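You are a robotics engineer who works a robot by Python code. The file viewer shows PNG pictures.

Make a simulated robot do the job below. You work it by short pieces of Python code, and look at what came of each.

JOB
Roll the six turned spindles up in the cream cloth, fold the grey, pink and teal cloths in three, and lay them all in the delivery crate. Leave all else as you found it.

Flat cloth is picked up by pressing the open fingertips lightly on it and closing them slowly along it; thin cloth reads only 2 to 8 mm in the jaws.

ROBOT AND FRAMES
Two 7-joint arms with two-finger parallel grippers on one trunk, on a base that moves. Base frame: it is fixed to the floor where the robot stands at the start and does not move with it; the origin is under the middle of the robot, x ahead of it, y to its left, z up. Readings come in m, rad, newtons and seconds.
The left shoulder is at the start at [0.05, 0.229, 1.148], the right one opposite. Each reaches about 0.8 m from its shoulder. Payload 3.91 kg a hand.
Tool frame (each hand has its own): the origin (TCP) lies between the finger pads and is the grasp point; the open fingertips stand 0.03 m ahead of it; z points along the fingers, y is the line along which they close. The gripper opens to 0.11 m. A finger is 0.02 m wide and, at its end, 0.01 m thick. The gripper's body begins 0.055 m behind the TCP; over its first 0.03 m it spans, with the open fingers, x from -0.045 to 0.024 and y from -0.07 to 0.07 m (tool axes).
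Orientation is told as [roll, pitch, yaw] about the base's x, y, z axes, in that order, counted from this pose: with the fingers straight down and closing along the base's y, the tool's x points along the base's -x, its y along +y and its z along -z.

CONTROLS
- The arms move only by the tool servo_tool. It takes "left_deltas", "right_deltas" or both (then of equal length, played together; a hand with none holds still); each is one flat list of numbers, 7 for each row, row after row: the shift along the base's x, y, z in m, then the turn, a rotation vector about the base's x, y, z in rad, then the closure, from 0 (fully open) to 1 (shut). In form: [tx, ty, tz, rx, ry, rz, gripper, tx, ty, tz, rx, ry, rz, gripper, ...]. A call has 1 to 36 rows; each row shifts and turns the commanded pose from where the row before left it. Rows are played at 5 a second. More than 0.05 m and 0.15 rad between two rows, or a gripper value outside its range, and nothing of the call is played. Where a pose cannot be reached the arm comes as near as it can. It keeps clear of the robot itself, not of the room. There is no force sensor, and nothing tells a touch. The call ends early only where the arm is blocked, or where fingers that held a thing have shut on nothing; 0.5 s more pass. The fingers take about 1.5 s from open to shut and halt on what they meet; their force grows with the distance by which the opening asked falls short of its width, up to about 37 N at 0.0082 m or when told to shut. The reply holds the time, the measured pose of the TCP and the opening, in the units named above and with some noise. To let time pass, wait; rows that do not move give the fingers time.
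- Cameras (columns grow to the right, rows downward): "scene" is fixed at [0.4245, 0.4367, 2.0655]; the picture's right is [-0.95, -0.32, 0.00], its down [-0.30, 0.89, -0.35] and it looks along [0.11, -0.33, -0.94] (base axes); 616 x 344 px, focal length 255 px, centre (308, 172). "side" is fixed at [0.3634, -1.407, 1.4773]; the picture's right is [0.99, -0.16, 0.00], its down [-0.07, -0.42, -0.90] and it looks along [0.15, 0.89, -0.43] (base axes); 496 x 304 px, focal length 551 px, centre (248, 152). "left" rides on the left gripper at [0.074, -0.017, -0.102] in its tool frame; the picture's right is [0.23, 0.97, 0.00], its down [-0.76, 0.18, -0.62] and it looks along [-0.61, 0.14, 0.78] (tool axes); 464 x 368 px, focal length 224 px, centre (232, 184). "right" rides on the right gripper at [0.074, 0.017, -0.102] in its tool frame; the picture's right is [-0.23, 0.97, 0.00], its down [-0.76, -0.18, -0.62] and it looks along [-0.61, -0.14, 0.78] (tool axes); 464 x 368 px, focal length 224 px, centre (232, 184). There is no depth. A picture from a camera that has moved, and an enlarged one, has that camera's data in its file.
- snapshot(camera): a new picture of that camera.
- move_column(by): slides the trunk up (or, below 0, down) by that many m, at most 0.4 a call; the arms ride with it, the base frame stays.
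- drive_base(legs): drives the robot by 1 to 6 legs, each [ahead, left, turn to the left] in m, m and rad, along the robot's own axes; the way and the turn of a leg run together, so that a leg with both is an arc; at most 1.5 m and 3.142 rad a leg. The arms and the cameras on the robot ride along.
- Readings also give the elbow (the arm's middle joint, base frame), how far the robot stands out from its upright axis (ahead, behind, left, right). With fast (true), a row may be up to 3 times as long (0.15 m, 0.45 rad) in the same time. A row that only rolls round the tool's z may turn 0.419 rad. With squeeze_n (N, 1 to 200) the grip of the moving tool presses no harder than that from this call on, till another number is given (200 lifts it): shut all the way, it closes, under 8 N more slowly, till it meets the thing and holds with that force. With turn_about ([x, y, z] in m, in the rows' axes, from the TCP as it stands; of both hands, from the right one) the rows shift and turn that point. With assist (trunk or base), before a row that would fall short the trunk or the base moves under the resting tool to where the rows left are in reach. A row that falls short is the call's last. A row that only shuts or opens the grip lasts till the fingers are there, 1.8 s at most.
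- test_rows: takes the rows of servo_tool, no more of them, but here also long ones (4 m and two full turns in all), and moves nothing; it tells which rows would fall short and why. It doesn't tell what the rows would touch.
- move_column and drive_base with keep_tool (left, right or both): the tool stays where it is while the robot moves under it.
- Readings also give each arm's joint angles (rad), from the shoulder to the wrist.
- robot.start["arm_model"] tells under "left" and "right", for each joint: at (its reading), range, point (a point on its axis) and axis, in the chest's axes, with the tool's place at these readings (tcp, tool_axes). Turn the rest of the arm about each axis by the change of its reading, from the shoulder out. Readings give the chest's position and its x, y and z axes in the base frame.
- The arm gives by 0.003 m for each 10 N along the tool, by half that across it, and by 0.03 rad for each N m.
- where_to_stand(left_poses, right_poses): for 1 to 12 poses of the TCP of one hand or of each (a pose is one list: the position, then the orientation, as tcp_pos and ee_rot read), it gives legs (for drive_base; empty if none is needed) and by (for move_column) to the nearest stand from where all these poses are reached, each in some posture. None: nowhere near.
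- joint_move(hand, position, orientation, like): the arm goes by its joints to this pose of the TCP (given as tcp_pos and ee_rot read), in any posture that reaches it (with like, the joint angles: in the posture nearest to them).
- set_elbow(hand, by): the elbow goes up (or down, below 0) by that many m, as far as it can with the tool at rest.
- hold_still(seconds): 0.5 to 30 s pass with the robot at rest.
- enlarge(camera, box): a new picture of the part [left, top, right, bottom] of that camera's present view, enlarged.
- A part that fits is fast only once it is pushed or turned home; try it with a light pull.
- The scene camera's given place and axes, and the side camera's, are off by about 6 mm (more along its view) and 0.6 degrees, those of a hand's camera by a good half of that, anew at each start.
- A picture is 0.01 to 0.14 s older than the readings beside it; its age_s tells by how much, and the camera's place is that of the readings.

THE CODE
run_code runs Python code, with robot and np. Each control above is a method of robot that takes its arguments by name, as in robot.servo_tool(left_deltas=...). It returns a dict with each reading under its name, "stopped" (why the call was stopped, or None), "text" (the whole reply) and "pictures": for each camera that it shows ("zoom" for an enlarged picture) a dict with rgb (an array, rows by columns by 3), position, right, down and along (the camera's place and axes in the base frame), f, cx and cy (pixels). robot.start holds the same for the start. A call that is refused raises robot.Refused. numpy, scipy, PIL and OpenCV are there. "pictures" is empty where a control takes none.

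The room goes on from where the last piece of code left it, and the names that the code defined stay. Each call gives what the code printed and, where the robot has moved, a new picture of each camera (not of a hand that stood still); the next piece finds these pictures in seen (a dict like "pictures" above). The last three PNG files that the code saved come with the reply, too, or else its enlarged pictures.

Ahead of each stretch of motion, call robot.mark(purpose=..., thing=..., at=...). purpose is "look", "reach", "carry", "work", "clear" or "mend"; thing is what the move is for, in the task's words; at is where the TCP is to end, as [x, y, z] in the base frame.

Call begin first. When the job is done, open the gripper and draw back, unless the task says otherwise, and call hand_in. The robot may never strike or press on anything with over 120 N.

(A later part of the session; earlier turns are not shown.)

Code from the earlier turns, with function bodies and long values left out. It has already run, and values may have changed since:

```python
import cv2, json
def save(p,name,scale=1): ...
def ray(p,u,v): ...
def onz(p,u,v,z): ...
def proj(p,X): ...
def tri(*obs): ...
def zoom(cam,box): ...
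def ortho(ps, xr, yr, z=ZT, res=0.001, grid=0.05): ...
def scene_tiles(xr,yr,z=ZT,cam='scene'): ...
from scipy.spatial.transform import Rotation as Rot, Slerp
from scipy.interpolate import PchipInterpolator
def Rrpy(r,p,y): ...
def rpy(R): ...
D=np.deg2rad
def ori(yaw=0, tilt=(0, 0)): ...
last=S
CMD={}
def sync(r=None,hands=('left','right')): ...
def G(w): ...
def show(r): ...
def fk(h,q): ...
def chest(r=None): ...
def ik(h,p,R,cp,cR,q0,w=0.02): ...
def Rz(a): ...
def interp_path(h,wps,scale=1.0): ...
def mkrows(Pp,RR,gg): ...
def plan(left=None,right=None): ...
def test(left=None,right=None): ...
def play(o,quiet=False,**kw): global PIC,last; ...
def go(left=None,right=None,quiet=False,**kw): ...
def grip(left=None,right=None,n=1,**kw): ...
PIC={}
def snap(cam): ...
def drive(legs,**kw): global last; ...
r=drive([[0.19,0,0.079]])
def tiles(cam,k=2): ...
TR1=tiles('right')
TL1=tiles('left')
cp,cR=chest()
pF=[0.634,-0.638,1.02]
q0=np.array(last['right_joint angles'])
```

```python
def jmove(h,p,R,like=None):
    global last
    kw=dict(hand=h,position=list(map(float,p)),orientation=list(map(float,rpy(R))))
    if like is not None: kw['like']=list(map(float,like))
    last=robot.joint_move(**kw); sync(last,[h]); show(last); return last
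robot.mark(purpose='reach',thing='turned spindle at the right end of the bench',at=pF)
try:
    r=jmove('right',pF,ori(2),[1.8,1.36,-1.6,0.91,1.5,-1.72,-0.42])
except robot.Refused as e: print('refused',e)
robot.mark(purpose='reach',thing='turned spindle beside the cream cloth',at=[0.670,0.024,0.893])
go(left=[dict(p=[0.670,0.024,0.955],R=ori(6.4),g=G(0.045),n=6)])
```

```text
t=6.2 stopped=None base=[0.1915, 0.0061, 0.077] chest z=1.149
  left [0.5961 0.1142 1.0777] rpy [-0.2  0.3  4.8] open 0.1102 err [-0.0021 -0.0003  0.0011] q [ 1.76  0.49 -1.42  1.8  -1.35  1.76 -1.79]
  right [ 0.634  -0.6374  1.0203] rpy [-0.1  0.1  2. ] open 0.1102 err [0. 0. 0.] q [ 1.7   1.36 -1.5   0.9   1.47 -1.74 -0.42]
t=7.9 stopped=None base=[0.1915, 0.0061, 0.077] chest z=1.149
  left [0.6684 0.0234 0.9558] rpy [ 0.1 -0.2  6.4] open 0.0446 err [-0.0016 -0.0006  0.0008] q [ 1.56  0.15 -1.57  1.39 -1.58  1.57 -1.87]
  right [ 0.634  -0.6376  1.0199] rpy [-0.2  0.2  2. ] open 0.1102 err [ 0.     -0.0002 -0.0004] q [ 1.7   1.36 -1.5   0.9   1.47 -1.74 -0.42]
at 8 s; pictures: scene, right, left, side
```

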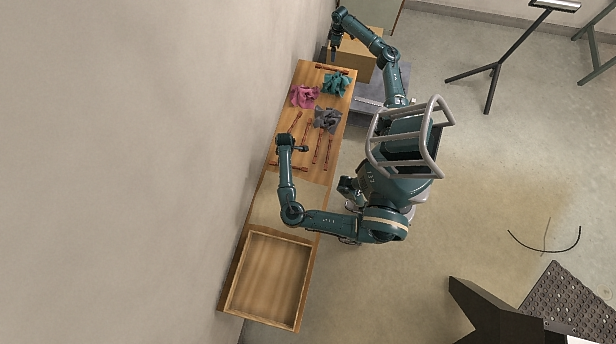

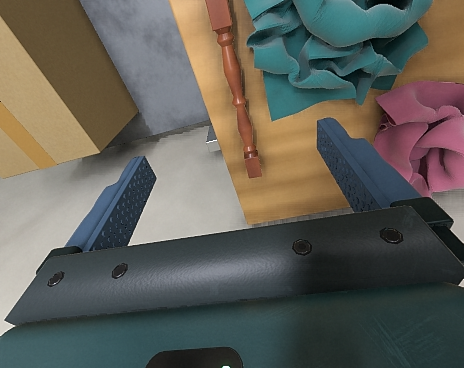

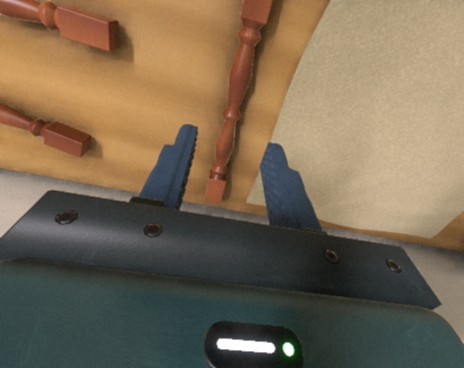

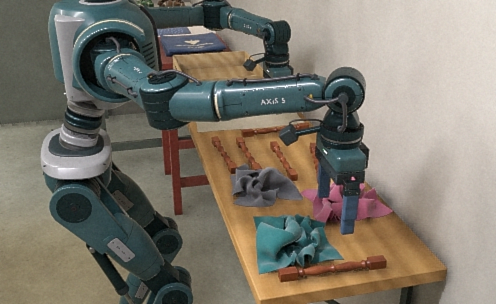

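```python
sync(last)
TL2=tiles('left'); TR2=tiles('right')
zl=zoom('left',[160,105,310,224])
def overlay(p,h,w,r=None):
    r=r or last
    R=Rrpy(*r[h+'_ee_rot']); t=np.array(r[h+'_tcp_pos'])
    im=cv2.resize(p['rgb'],None,fx=2,fy=2,interpolation=cv2.INTER_CUBIC)
    for sy in (-1,1):
        for sx in (-1,1):
            for yy in (w/2,w/2+0.01):
                uv=proj(p,t+R@np.array([sx*0.01,sy*yy,0.03]))*2
                cv2.circle(im,tuple(uv.round().astype(int)),2,(255,255,0) if yy<w/2+.005 else (0,255,0),-1)
    return im
save(overlay(zl,'left',0.0446),'a.png')
save(ortho(TL2,(0.58,0.80),(-0.15,0.15),z=0.878,res=0.0004),'b.png')
save(ortho(TR2,(0.55,0.80),(-0.72,-0.42),z=0.878,res=0.0004),'c.png')
```

```text
at 8 s; pictures: a.png, b.png, c.png
```

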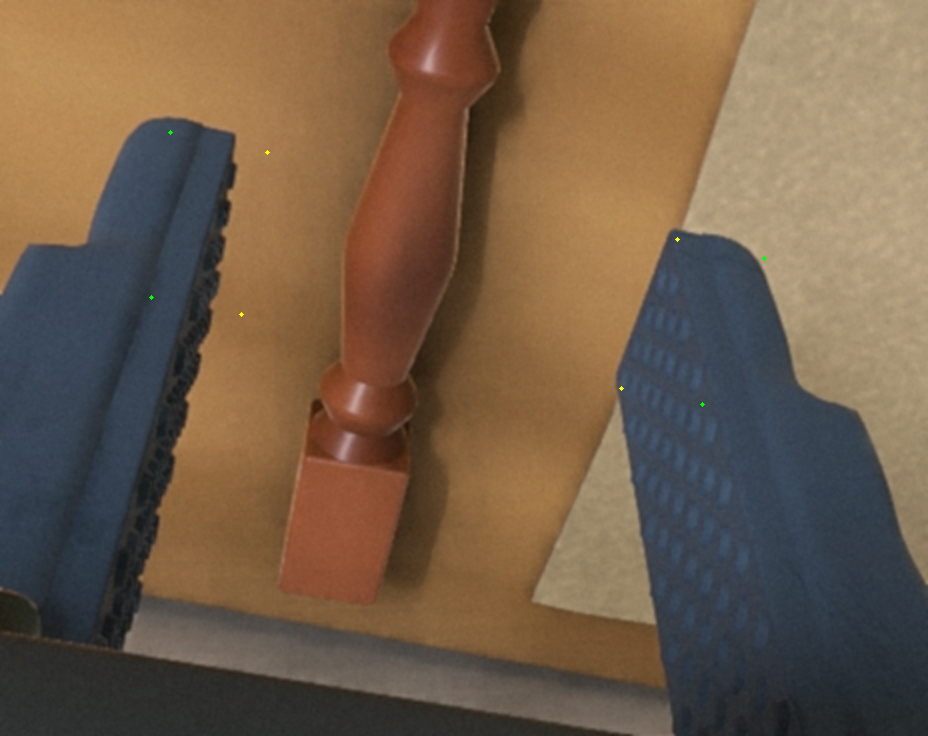

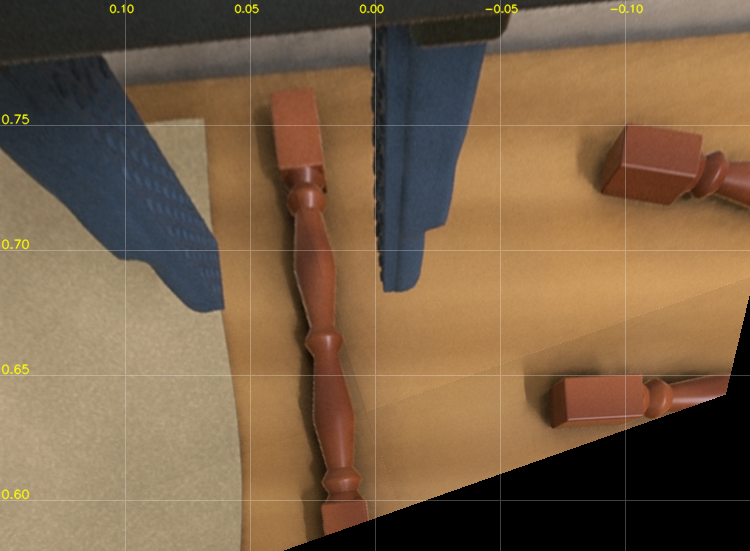

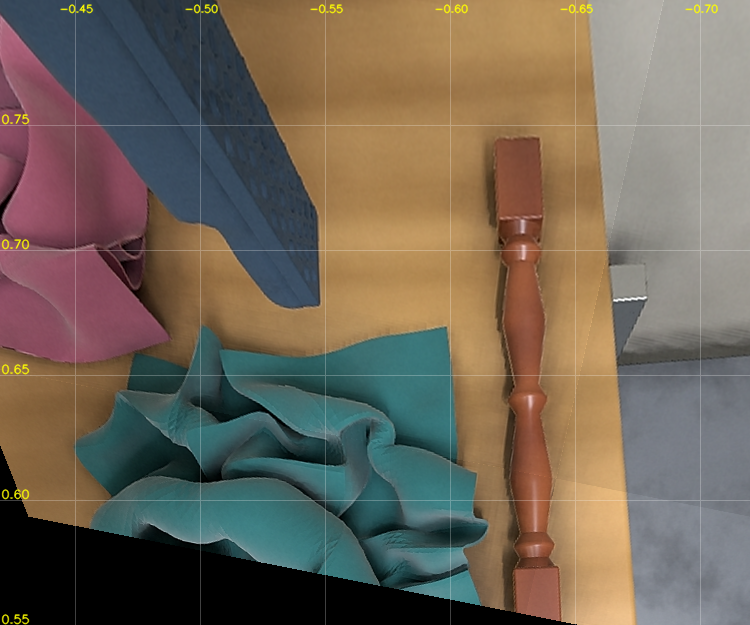

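```python
CAMFIX={'left':(0.002,0.00145,0.0),'right':(0.0013,-0.0013,0.0)}
def fix(p,cam):
    if cam in CAMFIX:
        p=dict(p); a,b,c=CAMFIX[cam]; p['position']=np.array(p['position'])+a*np.array(p['right'])+b*np.array(p['down'])+c*np.array(p['along'])
    return p
def zoom(cam,box): return fix(robot.enlarge(camera=cam,box=[int(b) for b in box])['pictures']['zoom'],cam)
def snap(cam):
    PIC[cam]=fix(robot.snapshot(camera=cam)['pictures'][cam],cam); return PIC[cam]
CA=D(3.5); cu=np.array([np.cos(CA),np.sin(CA),0]); cv_=np.array([-np.sin(CA),np.cos(CA),0])
PC=np.array([0.560,0.198,0]); UP=np.array([0,0,1.])
robot.mark(purpose='reach',thing='turned spindle beside the cream cloth',at=[0.668,0.0228,0.891])
go(left=[dict(p=[0.668,0.0228,0.891],R=ori(7.2),n=4)])
grip(left=1.0,squeeze_n=15)
tgt=PC+0.028*cu+0.894*UP
robot.mark(purpose='carry',thing='turned spindle onto the cream cloth',at=tgt.tolist())
go(left=[dict(p=[0.664,0.03,0.945],n=3),dict(p=[0.60,0.17,0.955],R=ori(80),n=9),dict(p=tgt+0.018*UP,R=ori(93.5),n=4)])
```

```text
t=9.0 stopped=None base=[0.1915, 0.0061, 0.077] chest z=1.149
  left [0.6682 0.0235 0.8912] rpy [0.1 0.4 7.4] open 0.0446 err [0.0002 0.0007 0.0002] q [ 1.46  0.14 -1.64  1.36 -1.65  1.47 -1.87]
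  right [ 0.6342 -0.6376  1.0198] rpy [-0.1  0.2  2.1] open 0.1102 err [ 0.0002  0.     -0.0001] q [ 1.7   1.36 -1.5   0.9   1.47 -1.74 -0.42]
t=11.1 stopped=None base=[0.1915, 0.0061, 0.077] chest z=1.149
  left [0.6678 0.0232 0.8913] rpy [0.2 0.  7.3] open 0.0148 err [-0.0002  0.0004  0.0003] q [ 1.46  0.14 -1.64  1.36 -1.66  1.47 -1.86]
  right [ 0.6341 -0.6376  1.0198] rpy [-0.1  0.2  2. ] open 0.1102 err [ 0.0001  0.     -0.0001] q [ 1.7   1.36 -1.5   0.9   1.47 -1.74 -0.42]
t=15.7 stopped=None base=[0.1915, 0.0061, 0.077] chest z=1.149
  left [0.5874 0.2001 0.912 ] rpy [ 0.1  0.2 93.2] open 0.0148 err [-0.0005  0.0004  0.    ] q [ 1.46  0.78 -1.6   1.98 -1.68  1.5  -0.39]
  right [ 0.6341 -0.6376  1.0198] rpy [-0.1  0.2  2. ] open 0.1102 err [ 0.0001  0.     -0.0001] q [ 1.7   1.36 -1.5   0.9   1.47 -1.74 -0.42]
at 16 s; pictures: scene, left, side
```

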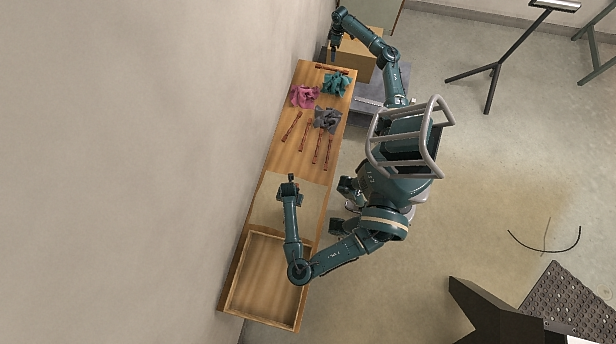

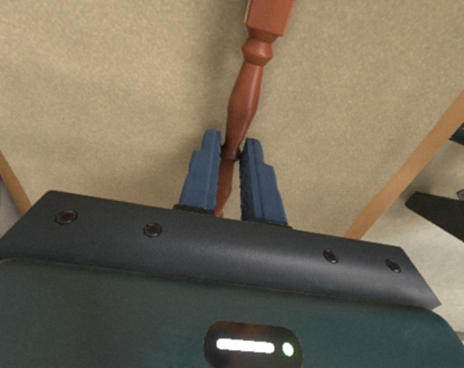

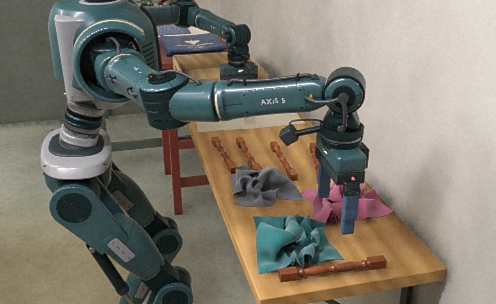

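```python
TL=tiles('left')
save(ortho(TL,(0.40,0.80),(0.10,0.36),z=0.860,res=0.0005),'a.png')
save(ortho(TL,(0.53,0.65),(0.09,0.30),z=0.888,res=0.00025,grid=0.01),'b.png')
z=zoom('side',[180,80,330,150]);save(z,'c.png',2)
```

```text
at 16 s; pictures: a.png, b.png, c.png
```

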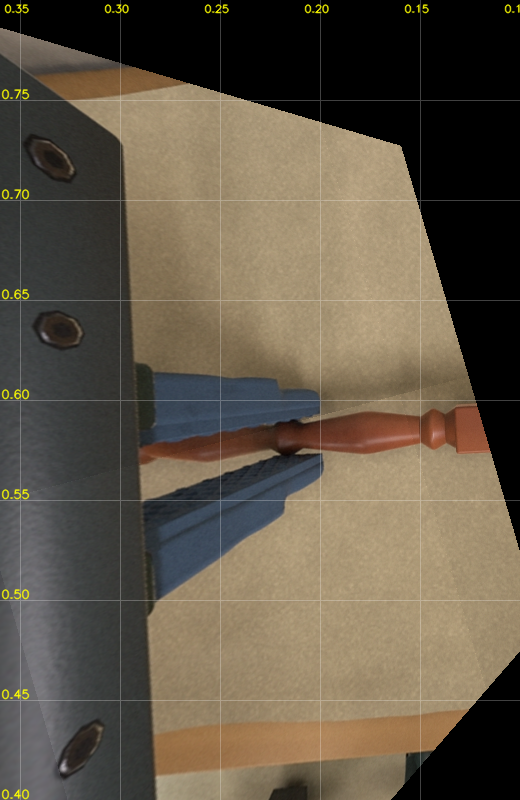

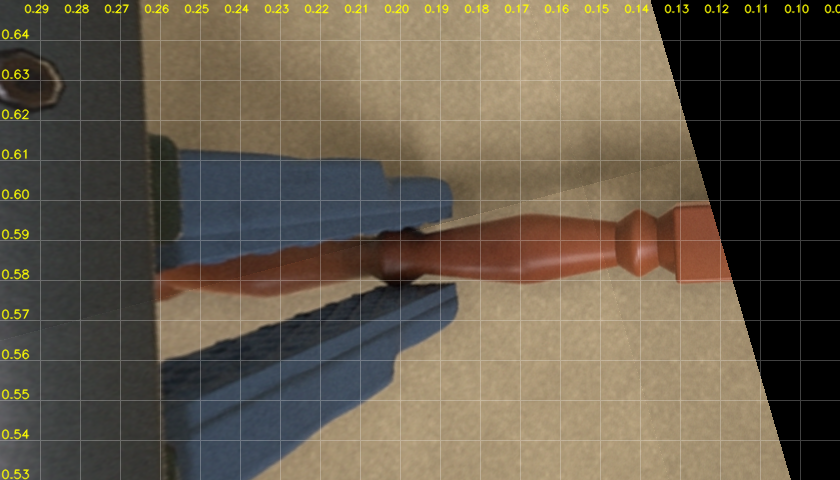

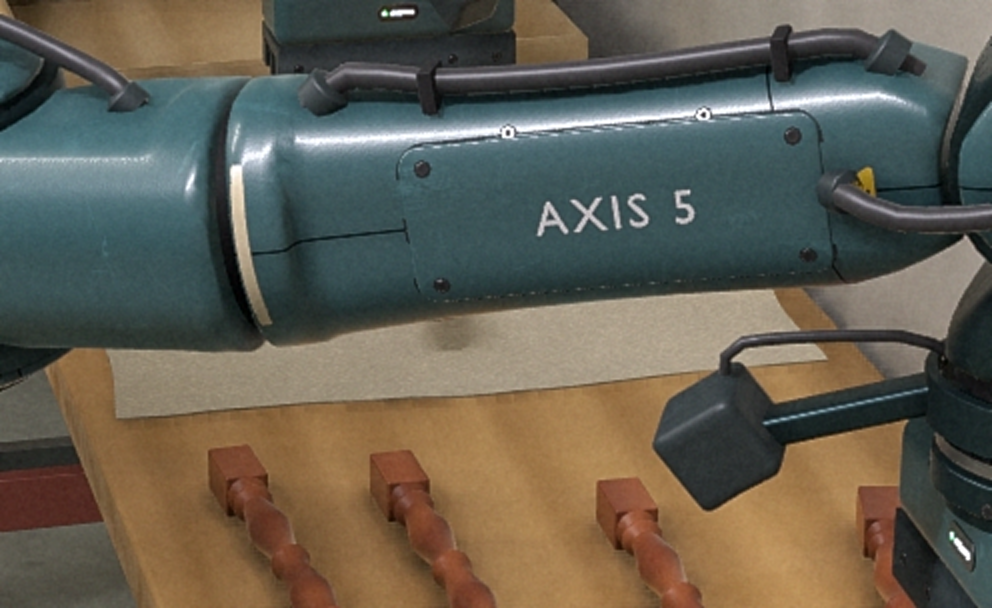

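```python
go(left=[dict(p=tgt,n=3)],quiet=True)
show(last)
robot.mark(purpose='clear',thing='turned spindle on the cream cloth',at=(tgt+0.05*UP).tolist())
grip(left=G(0.024),quiet=True)
pA=np.array([0.503,-0.1155,0.891])
robot.mark(purpose='reach',thing='turned spindle at the front edge',at=pA.tolist())
go(left=[dict(p=tgt+0.04*UP,n=3),dict(p=[0.55,0.05,0.965],g=G(0.045),n=5),dict(p=pA+0.05*UP,R=ori(97.4),n=5)])
TL=tiles('left')
save(ortho(TL,(0.44,0.62),(-0.24,0.03),z=0.867,res=0.0003,grid=0.01),'a.png')
```

```text
t=16.7 stopped=None base=[0.1915, 0.0061, 0.077] chest z=1.149
  left [0.5871 0.2001 0.8948] rpy [ 0.1  0.1 93.2] open 0.0148 err [-0.0008  0.0004  0.0008] q [ 1.43  0.78 -1.62  1.97 -1.72  1.48 -0.4 ]
  right [ 0.6341 -0.6376  1.0198] rpy [-0.1  0.2  2. ] open 0.1102 err [ 0.0001  0.     -0.0001] q [ 1.7   1.36 -1.5   0.9   1.47 -1.74 -0.42]
t=20.2 stopped=None base=[0.1915, 0.0061, 0.077] chest z=1.146
  left [ 0.5031 -0.1158  0.9408] rpy [ 0.   0.  97.3] open 0.045 err [ 0.0001 -0.0003 -0.0002] q [ 1.54 -0.2  -1.59  1.61 -1.61  1.56  0.28]
  right [ 0.634  -0.6375  1.0198] rpy [-0.2  0.2  2.1] open 0.1102 err [ 0.      0.0001 -0.0001] q [ 1.71  1.35 -1.51  0.9   1.47 -1.75 -0.42]
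at 20 s; pictures: scene, left, side, a.png
```

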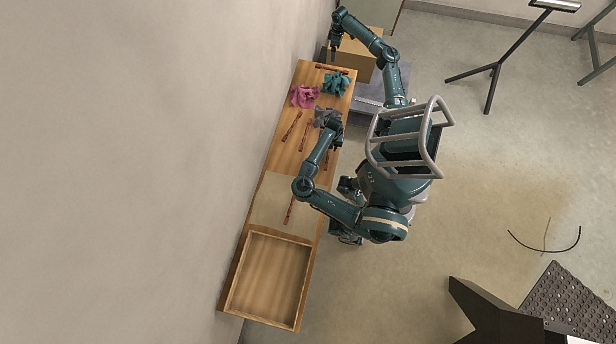

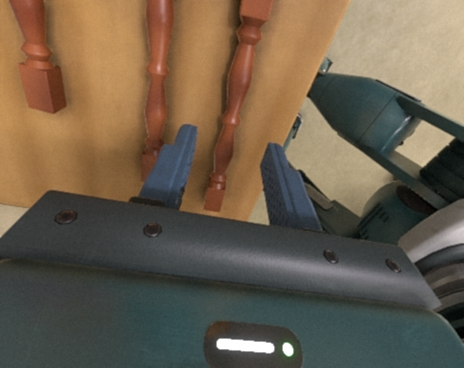

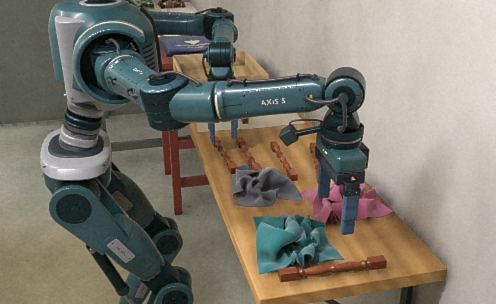

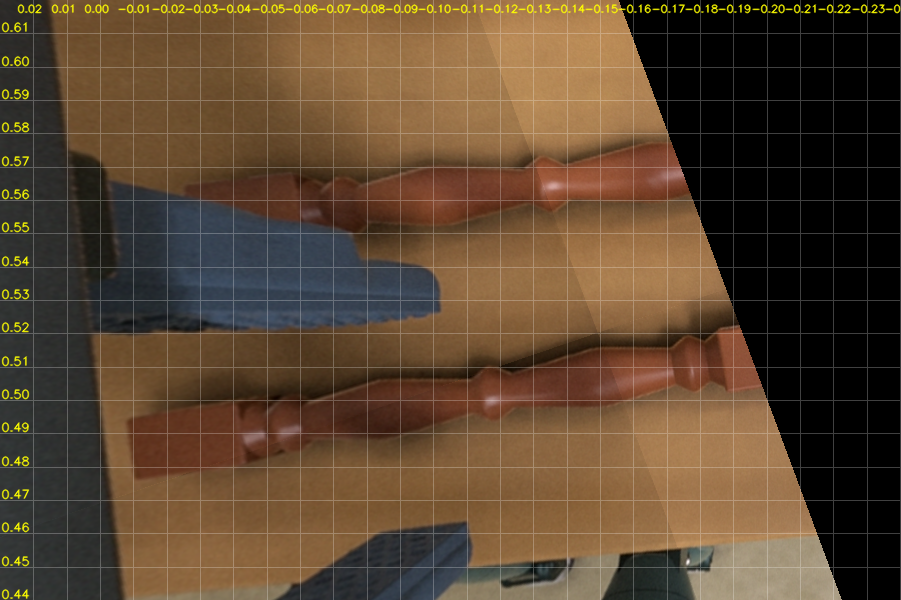

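```python
PC=PC-0.002*cu
def pick(h,p,yaw,name):
    robot.mark(purpose='reach',thing=name,at=list(map(float,p)))
    go(**{h:[dict(p=p,R=ori(yaw),n=3)]},quiet=True)
    r=grip(**{h:1.0},squeeze_n=15,quiet=True)
    print('grip',r[h+'_opening'],np.array(r[h+'_tcp_pos'])-CMD[h]['p'])
    assert 0.011<r[h+'_opening']<0.02
def release(h,shift,w=0.0205):
    robot.mark(purpose='clear',thing='turned spindle on the cream cloth',at=(CMD[h]['p']+0.04*UP).tolist())
    grip(**{h:G(w)},quiet=True)
pA=np.array([0.502,-0.1175,0.891])
pick('left',pA,98.2,'turned spindle at the front edge')
tgt=PC+0.894*UP
robot.mark(purpose='carry',thing='turned spindle onto the cream cloth',at=tgt.tolist())
go(left=[dict(p=pA+[0,0.005,0.04],n=3),dict(p=[0.545,0.16,0.945],R=ori(93.5),n=7),dict(p=tgt+0.028*UP,n=3),dict(p=tgt,n=4)])
release('left',0)
pB=np.array([0.565,-0.1345,0.891])
robot.mark(purpose='reach',thing='third turned spindle',at=pB.tolist())
go(left=[dict(p=tgt+0.035*UP,n=3),dict(p=[0.56,0.05,0.955],g=G(0.045),n=5),dict(p=pB+0.045*UP,R=ori(95.8),n=5)])
TL=tiles('left')
save(ortho(TL,(0.50,0.70),(-0.24,0.03),z=0.867,res=0.0003,grid=0.01),'a.png')
save(ortho(scene_tiles((0.42,0.78),(0.03,0.36)),(0.42,0.78),(0.03,0.36),z=0.879,res=0.0005),'b.png')
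```

```text
grip 0.0148 [-0.0005  0.0002  0.    ]
t=27.3 stopped=None base=[0.1915, 0.0061, 0.077] chest z=1.149
  left [0.5581 0.1987 0.8942] rpy [-0.1 -0.1 93.6] open 0.0148 err [0.0001 0.0008 0.0002] q [ 1.45  0.82 -1.66  2.08 -1.73  1.46 -0.31]
  right [ 0.634  -0.6374  1.0198] rpy [-0.1  0.2  1.9] open 0.1102 err [ 0.      0.0002 -0.0001] q [ 1.7   1.36 -1.51  0.9   1.47 -1.74 -0.42]
t=31.0 stopped=None base=[0.1915, 0.0061, 0.077] chest z=1.148
  left [ 0.5652 -0.1345  0.936 ] rpy [ 0.2  0.  95.6] open 0.045 err [ 0.0002 -0.      0.    ] q [ 1.52 -0.26 -1.6   1.32 -1.61  1.55  0.03]
  right [ 0.634  -0.6374  1.0199] rpy [-0.2  0.2  2.1] open 0.1102 err [0.     0.0002 0.    ] q [ 1.71  1.36 -1.51  0.9   1.47 -1.74 -0.42]
at 31 s; pictures: scene, left, side, a.png, b.png
```

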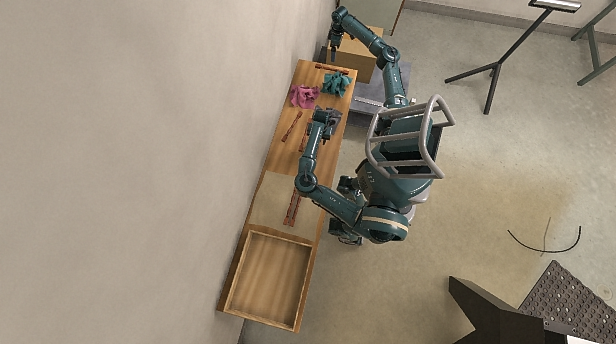

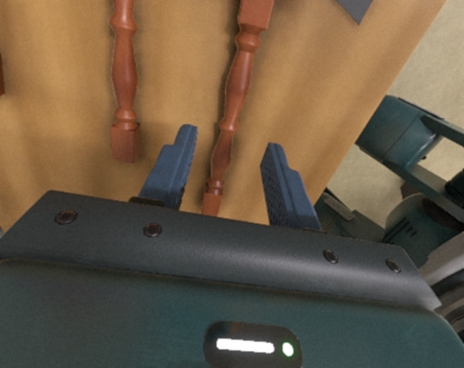

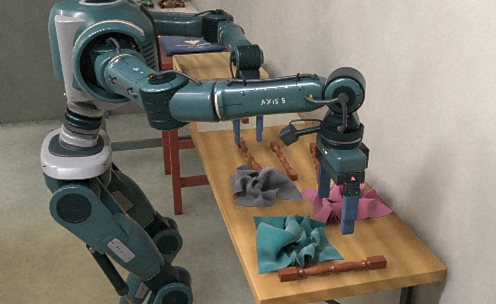

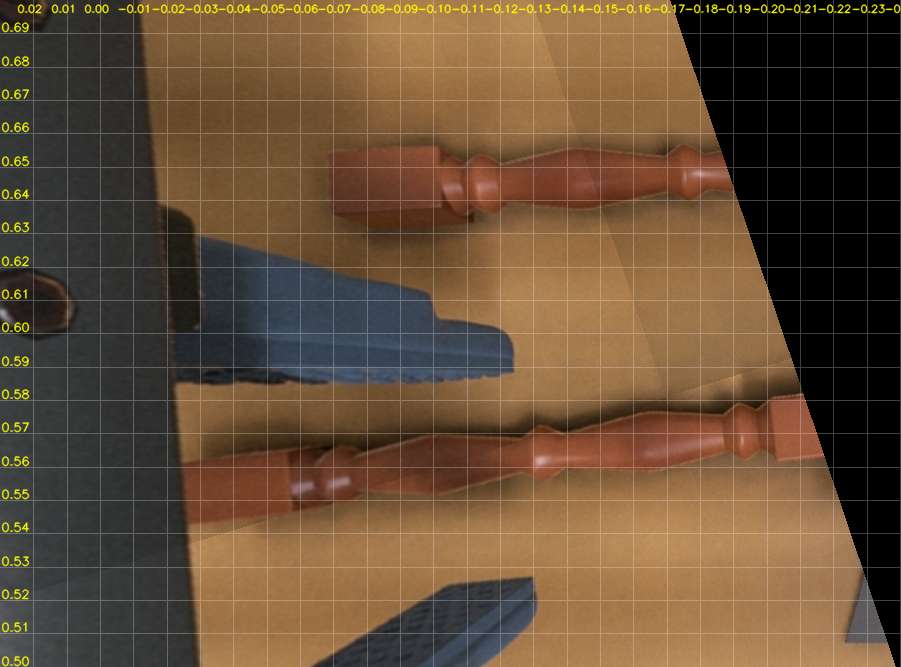

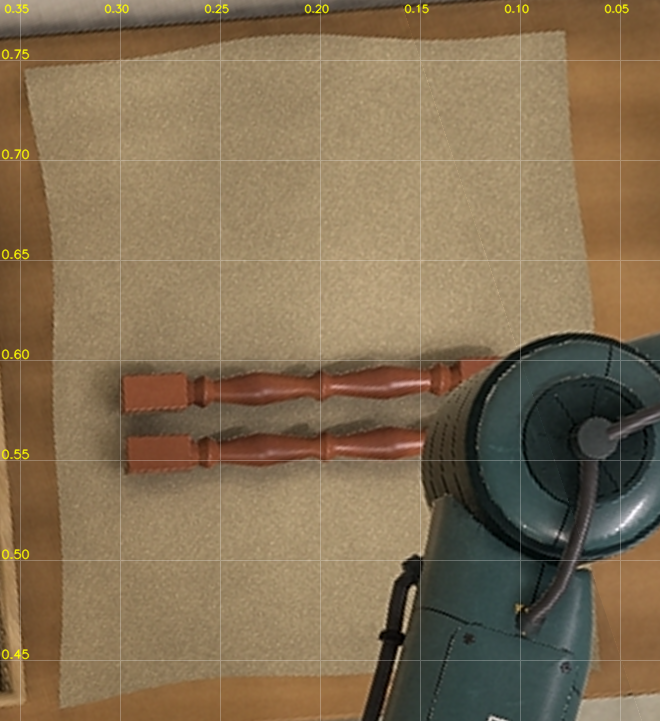

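```python
pB=np.array([0.5643,-0.1325,0.891])
pick('left',pB,96.2,'third turned spindle')
tgt=PC-0.030*cu+0.894*UP
robot.mark(purpose='carry',thing='turned spindle onto the cream cloth',at=tgt.tolist())
go(left=[dict(p=pB+[0,0.005,0.04],n=3),dict(p=[0.532,0.16,0.945],R=ori(93.5),n=7),dict(p=tgt+0.028*UP,n=3),dict(p=tgt,n=4)])
release('left',0)
pF=np.array([0.638,-0.629,0.955])
robot.mark(purpose='reach',thing='turned spindle at the right end of the bench',at=[0.638,-0.629,0.895])
go(left=[dict(p=tgt+0.04*UP,n=3),dict(p=[0.50,0.44,1.03],R=ori(30),g=G(0.04),n=9)],right=[dict(p=pF,R=ori(2.3),g=G(0.036),n=8)])
TR=tiles('right')
save(ortho(TR,(0.56,0.76),(-0.70,-0.55),z=0.875,res=0.0003,grid=0.01),'a.png')
zr=zoom('right',[160,105,310,224]); 
zr0=dict(zr); zr0['position']=zr['position']-0.0013*zr['right']+0.0013*zr['down']
save(overlay(zr0,'right',last['right_opening']+0.0034),'b.png')
save(ortho(scene_tiles((0.42,0.78),(0.03,0.36)),(0.42,0.78),(0.03,0.36),z=0.879,res=0.0005),'c.png')
```

```text
grip 0.0151 [ 0.0004  0.0007 -0.0002]
t=38.3 stopped=None base=[0.1915, 0.0061, 0.077] chest z=1.148
  left [0.5276 0.1969 0.8942] rpy [ 0.   0.2 93.6] open 0.0148 err [-0.0005  0.0009  0.0002] q [ 1.46  0.86 -1.68  2.2  -1.74  1.46 -0.23]
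  right [ 0.634  -0.6374  1.0199] rpy [-0.1  0.2  2. ] open 0.1102 err [0.     0.0002 0.    ] q [ 1.71  1.36 -1.51  0.9   1.47 -1.74 -0.42]
t=42.8 stopped=None base=[0.1915, 0.0061, 0.077] chest z=1.148
  left [0.4998 0.4403 1.0305] rpy [ 0.1  0.1 30. ] open 0.041 err [-0.0002  0.0003  0.0005] q [ 1.69  1.54 -1.44  2.06 -1.45  1.79 -2.16]
  right [ 0.638  -0.6299  0.9555] rpy [ 0.3 -0.3  2.3] open 0.0364 err [-0.     -0.0009  0.0005] q [ 1.55  1.38 -1.54  0.96  1.57 -1.57 -0.39]
at 43 s; pictures: scene, right, left, side, a.png, b.png, c.png
```

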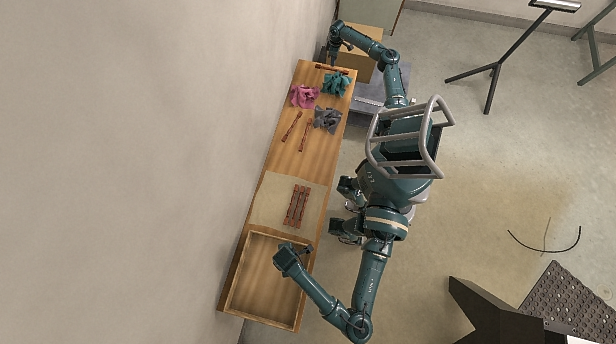

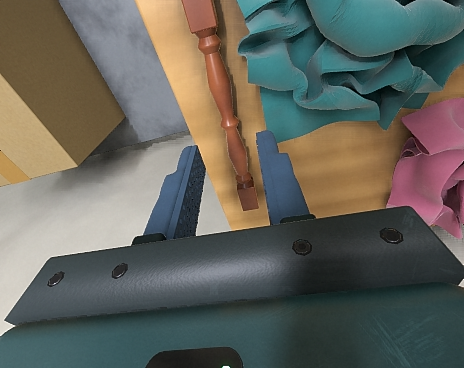

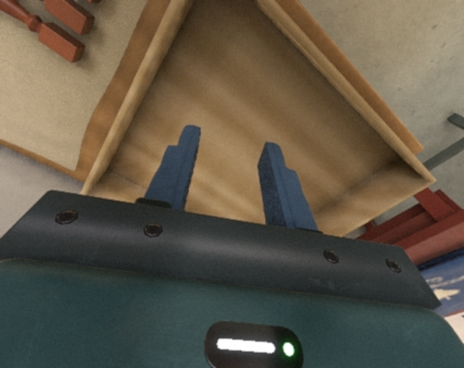

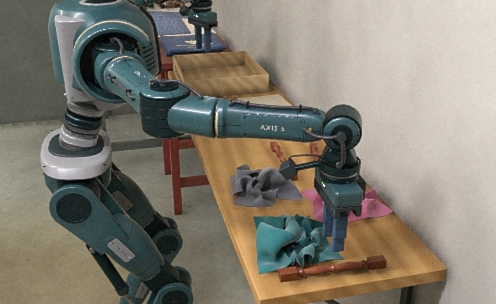

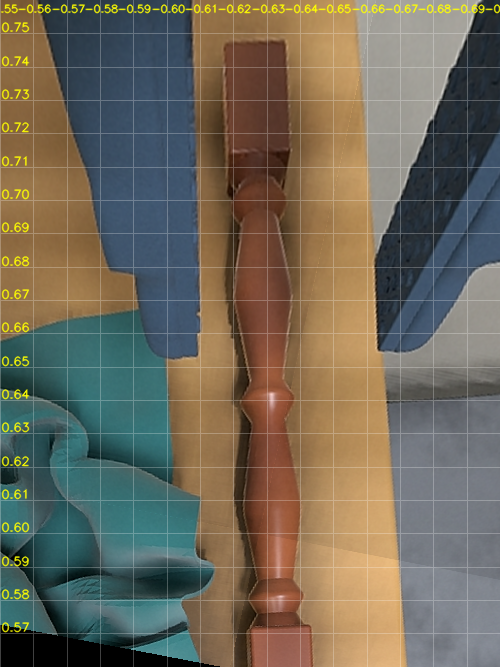

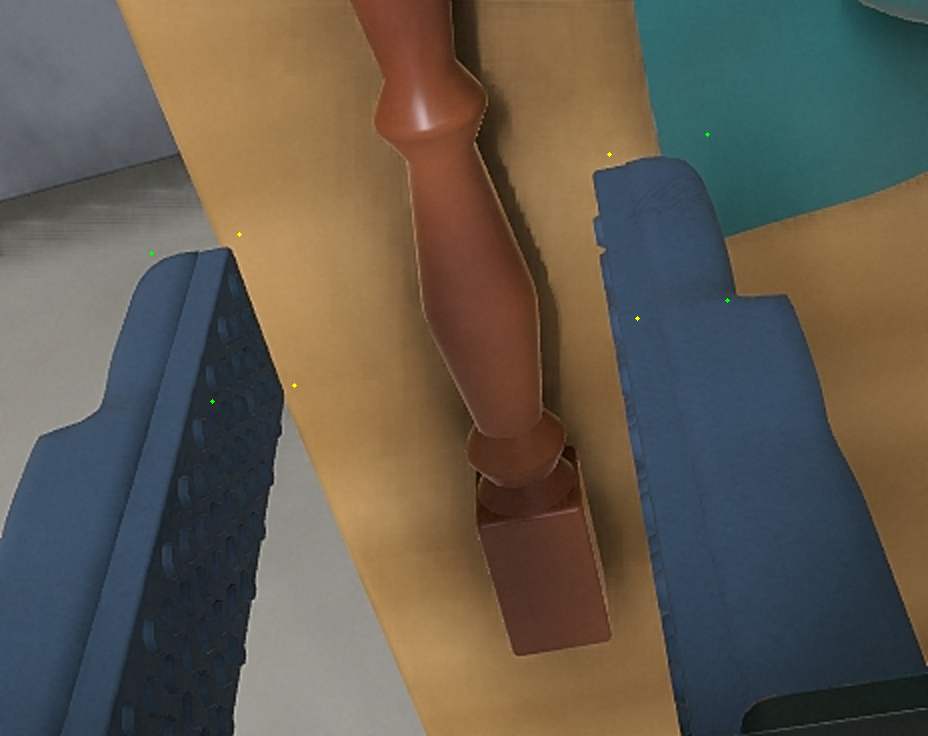

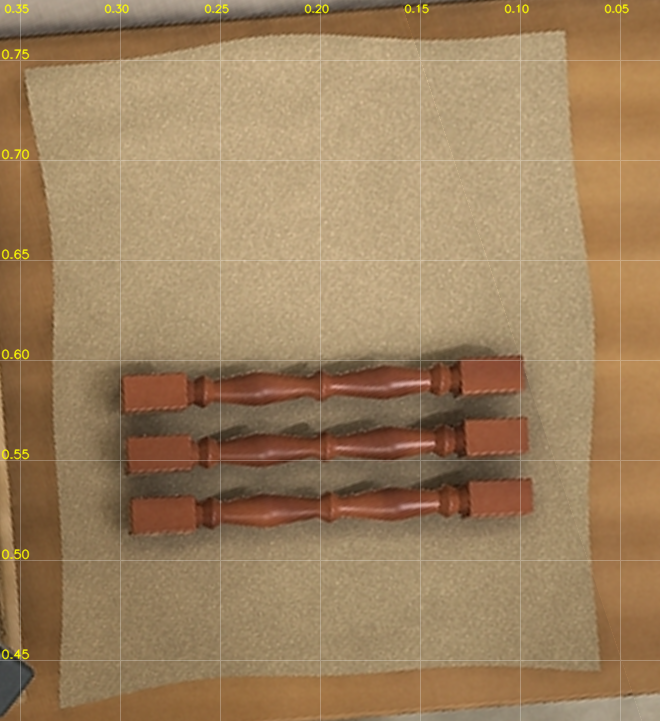

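```python
CAMFIX['right']=(0.0013,-0.0017,0.0)
pF=np.array([0.6403,-0.6305,0.8975])
robot.mark(purpose='reach',thing='turned spindle at the right end of the bench',at=pF.tolist())
go(right=[dict(p=pF,R=ori(3.1),g=G(0.029),n=4)],quiet=True)
r=grip(right=1.0,squeeze_n=15)
assert 0.011<r['right_opening']<0.02
tgt=PC+0.030*cu+0.917*UP
robot.mark(purpose='carry',thing='turned spindle onto the row on the cream cloth',at=tgt.tolist())
w=[dict(p=pF+[0,0.0,0.08],n=3),dict(p=[0.62,-0.30,1.0],R=ori(45),n=9),dict(p=[0.59,0.14,0.965],R=ori(90),n=11),dict(p=tgt+0.016*UP,R=ori(93.5),n=4)]
t=test(right=w)
```

```text
t=45.4 stopped=None base=[0.1915, 0.0061, 0.077] chest z=1.148
  left [0.4998 0.4402 1.0305] rpy [ 0.1  0.1 30.1] open 0.041 err [-0.0002  0.0002  0.0005] q [ 1.69  1.54 -1.44  2.06 -1.45  1.79 -2.16]
  right [ 0.6396 -0.6314  0.8974] rpy [ 0.3 -0.2  3.1] open 0.0148 err [-0.0007 -0.0009 -0.0001] q [ 1.4   1.35 -1.57  0.91  1.65 -1.41 -0.42]
27 rows: every row is in reach
at 45 s; pictures: scene, right, side
```

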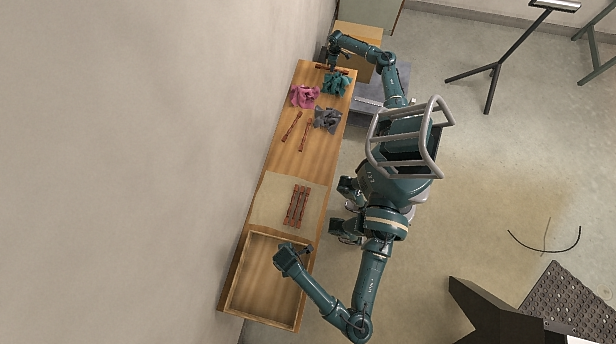

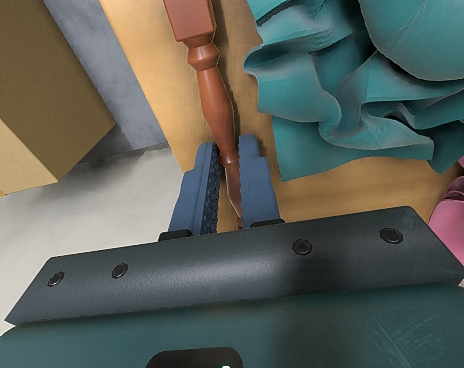

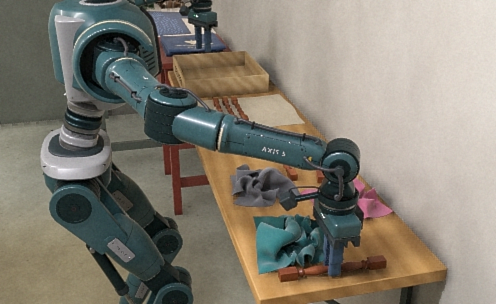

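```python
go(right=w)
TR=tiles('right')
a=ortho(TR,(0.50,0.63),(0.08,0.30),z=0.884,res=0.00025,grid=0.01)
save(a,'a.png')
zz=zoom('side',[190,75,290,135]); save(zz,'b.png',2)
save(ortho(TR,(0.50,0.63),(0.08,0.30),z=0.910,res=0.00025,grid=0.01),'c.png')
```

```text
t=51.3 stopped=None base=[0.1915, 0.0061, 0.077] chest z=1.149
  left [0.4999 0.4402 1.0305] rpy [ 0.1  0.1 30. ] open 0.041 err [-0.0001  0.0002  0.0005] q [ 1.67  1.54 -1.42  2.06 -1.45  1.79 -2.16]
  right [0.5882 0.199  0.9326] rpy [ 0.3 -0.1 93.5] open 0.0148 err [ 0.0003 -0.0007 -0.0004] q [ 1.53 -0.25 -1.61  1.17  1.55 -1.53 -0.14]
at 51 s; pictures: scene, right, side, a.png, b.png, c.png
```

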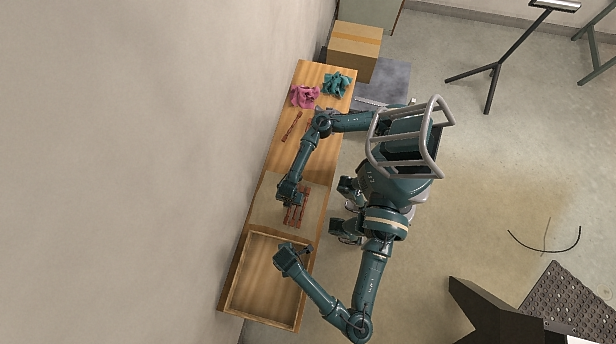

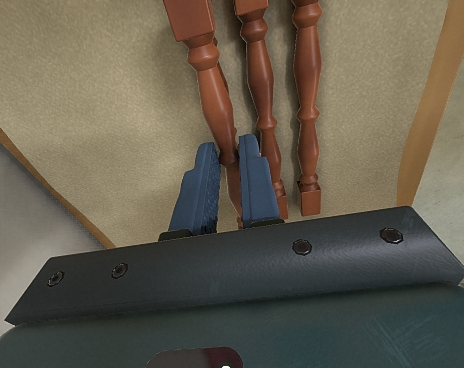

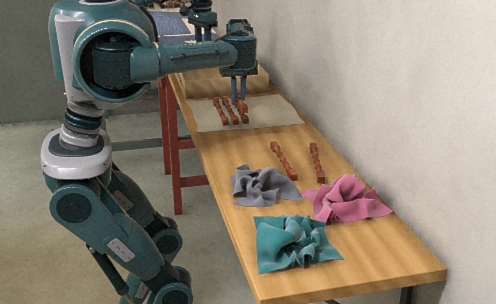

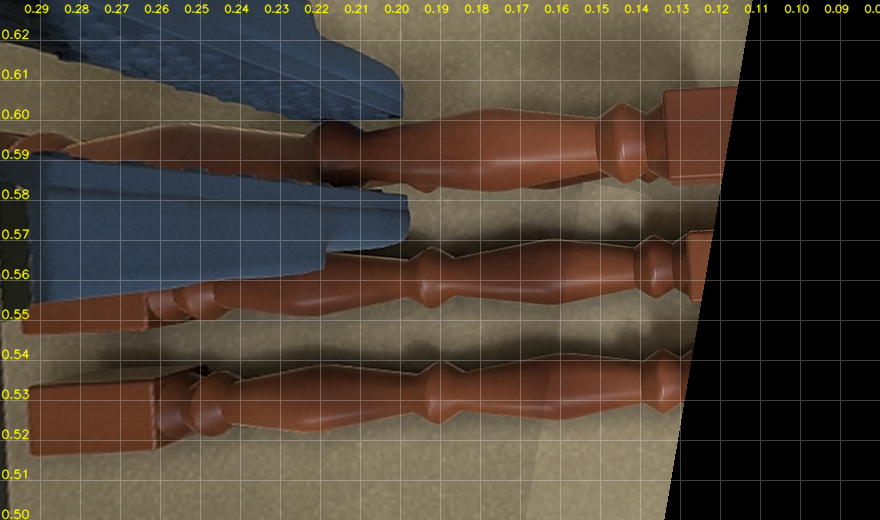

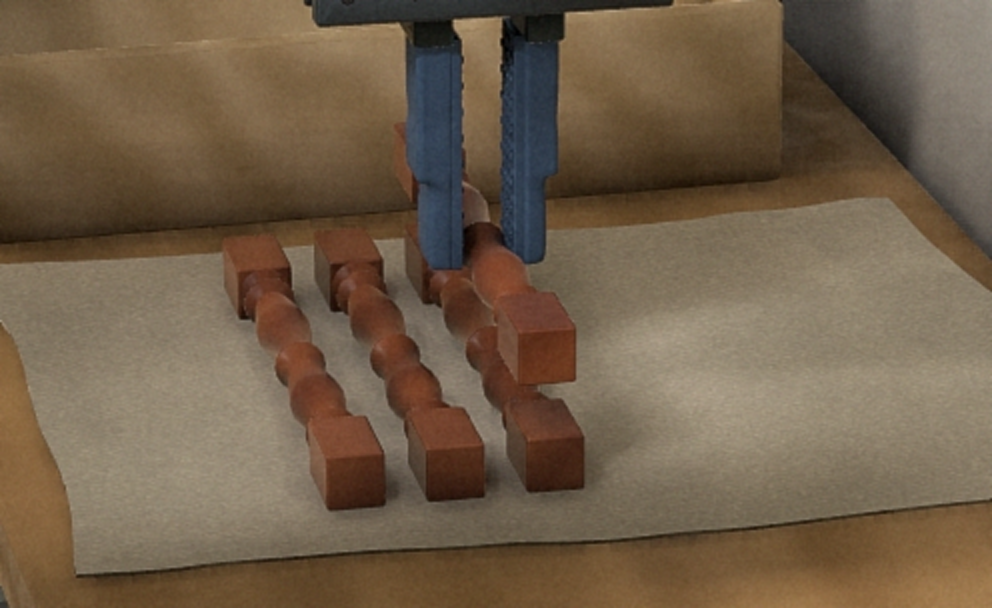

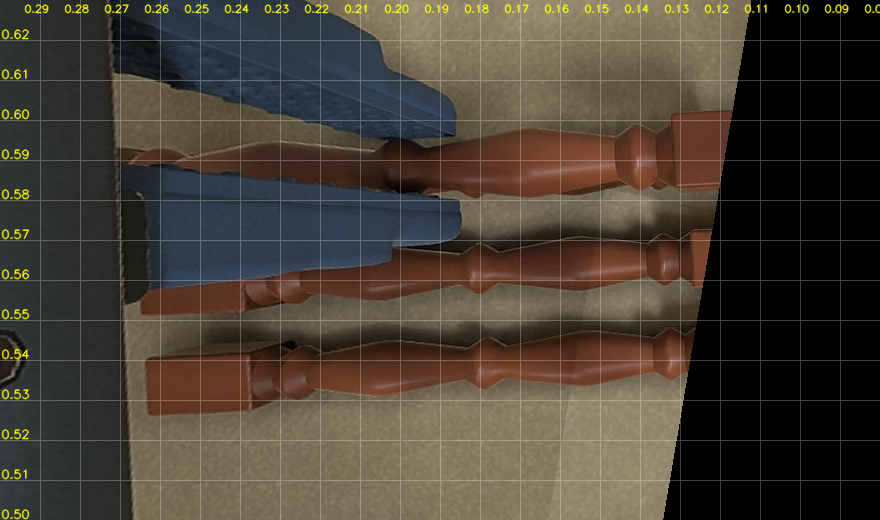

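```python
PR=np.array([0.5595,0.196,0.9178])
tgt=PR+0.030*cu
go(right=[dict(p=tgt,n=3)])
release('right',0,0.022)
pC=np.array([0.6485,-0.1765,0.893])
robot.mark(purpose='reach',thing='fifth turned spindle',at=pC.tolist())
go(right=[dict(p=tgt+0.03*UP,n=3),dict(p=[0.615,0.03,0.965],g=G(0.04),n=5),dict(p=pC+0.045*UP,R=ori(92.7),n=6)])
TR=tiles('right')
save(ortho(TR,(0.60,0.78),(-0.30,-0.06),z=0.870,res=0.0003,grid=0.01),'a.png')
save(ortho(scene_tiles((0.42,0.78),(0.03,0.36)),(0.48,0.64),(0.05,0.35),z=0.897,res=0.0004),'b.png')
```

```text
t=52.2 stopped=None base=[0.1915, 0.0061, 0.077] chest z=1.149
  left [0.4998 0.4402 1.0305] rpy [ 0.1  0.1 30.1] open 0.041 err [-0.0002  0.0002  0.0005] q [ 1.67  1.54 -1.42  2.06 -1.45  1.79 -2.16]
  right [0.5886 0.1968 0.918 ] rpy [ 0.3  0.  93.5] open 0.0148 err [-0.0008 -0.001   0.0002] q [ 1.5  -0.24 -1.62  1.17  1.53 -1.51 -0.14]
t=56.2 stopped=None base=[0.1915, 0.0061, 0.077] chest z=1.147
  left [0.4998 0.4404 1.0304] rpy [ 0.1  0.1 30.1] open 0.041 err [-0.0002  0.0004  0.0004] q [ 1.67  1.54 -1.42  2.06 -1.45  1.79 -2.16]
  right [ 0.648  -0.1776  0.9383] rpy [ 0.2 -0.5 93. ] open 0.04 err [-0.0005 -0.0011  0.0003] q [ 1.54  0.9  -1.59  1.88  1.54 -1.53 -0.56]
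at 56 s; pictures: scene, right, side, a.png, b.png
```

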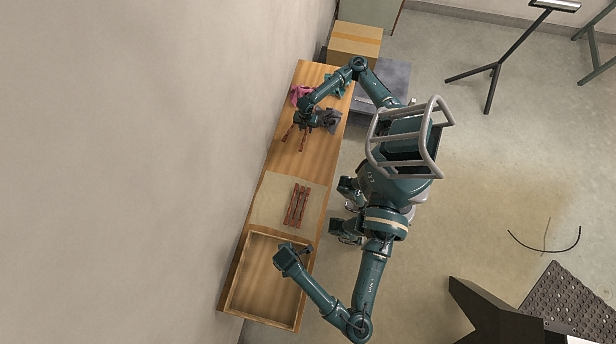

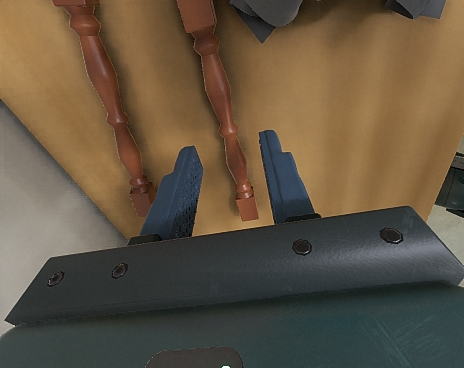

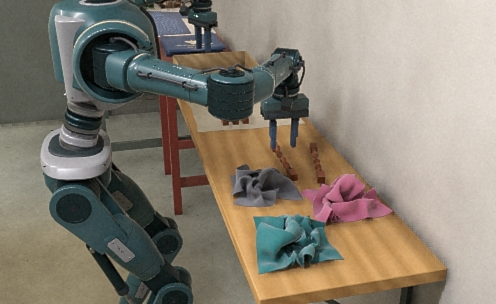

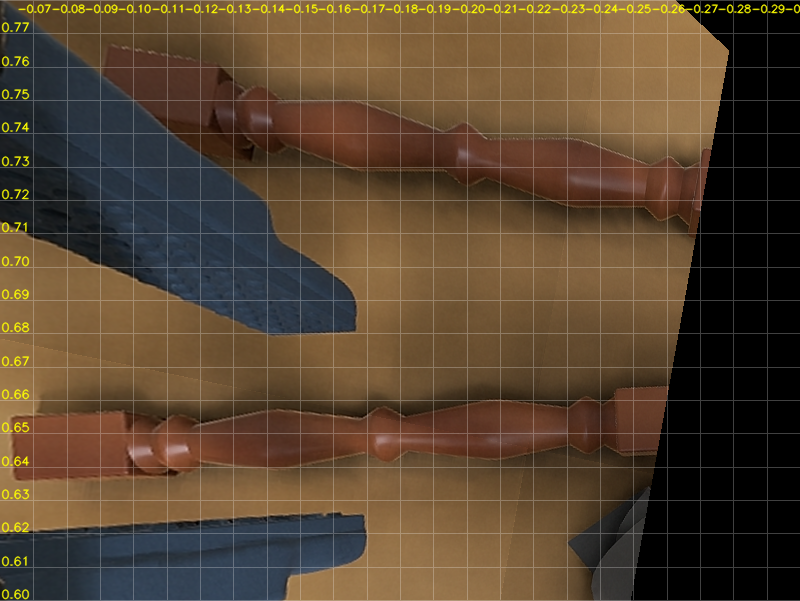

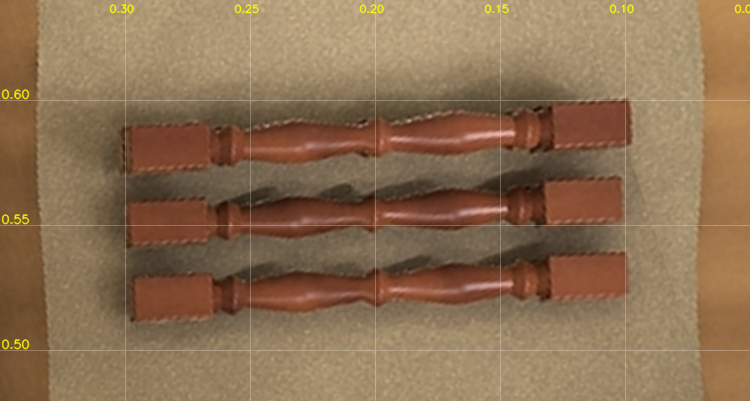

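```python
pC=np.array([0.650,-0.1765,0.8965])
pick('right',pC,92.5,'fifth turned spindle')
tgt=PR+[0,0.001,-0.0015]
robot.mark(purpose='carry',thing='turned spindle onto the row on the cream cloth',at=tgt.tolist())
go(right=[dict(p=pC+[-0.003,0.005,0.05],n=3),dict(p=[0.565,0.16,0.965],R=ori(93.5),n=9),dict(p=tgt+0.028*UP,n=3),dict(p=tgt,n=4)])
release('right',0,0.0205)
pD=np.array([0.7325,-0.1995,0.8965])
robot.mark(purpose='reach',thing='last turned spindle',at=pD.tolist())
go(right=[dict(p=tgt+0.03*UP,n=3),dict(p=[0.62,0.03,0.965],g=G(0.04),n=5),dict(p=pD+0.04*UP,R=ori(80.5),n=7)])
TR=tiles('right')
save(ortho(TR,(0.68,0.78),(-0.30,-0.06),z=0.871,res=0.0003,grid=0.01),'a.png')
save(ortho(scene_tiles((0.42,0.78),(0.03,0.36)),(0.48,0.64),(0.05,0.35),z=0.897,res=0.0004),'b.png')
```

```text
grip 0.0148 [-0.0005 -0.0007  0.0002]
t=63.1 stopped=None base=[0.1915, 0.0061, 0.077] chest z=1.149
  left [0.4998 0.4402 1.0305] rpy [ 0.1  0.1 30.1] open 0.041 err [-0.0002  0.0002  0.0005] q [ 1.67  1.54 -1.42  2.06 -1.45  1.79 -2.16]
  right [0.5588 0.1967 0.9166] rpy [ 0.2 -0.3 93.5] open 0.0148 err [-0.0007 -0.0003  0.0003] q [ 1.5  -0.23 -1.64  1.29  1.52 -1.5  -0.03]
t=67.2 stopped=None base=[0.1915, 0.0061, 0.077] chest z=1.146
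  left [0.4997 0.4402 1.0301] rpy [ 0.2  0.1 30.1] open 0.041 err [-0.0003  0.0002  0.0001] q [ 1.67  1.54 -1.42  2.06 -1.45  1.79 -2.16]
  right [ 0.732  -0.2006  0.9365] rpy [ 0.4 -0.2 80.6] open 0.04 err [-0.0005 -0.0011  0.    ] q [ 1.56  0.78 -1.62  1.5   1.58 -1.52 -0.61]
at 67 s; pictures: scene, right, side, a.png, b.png
```

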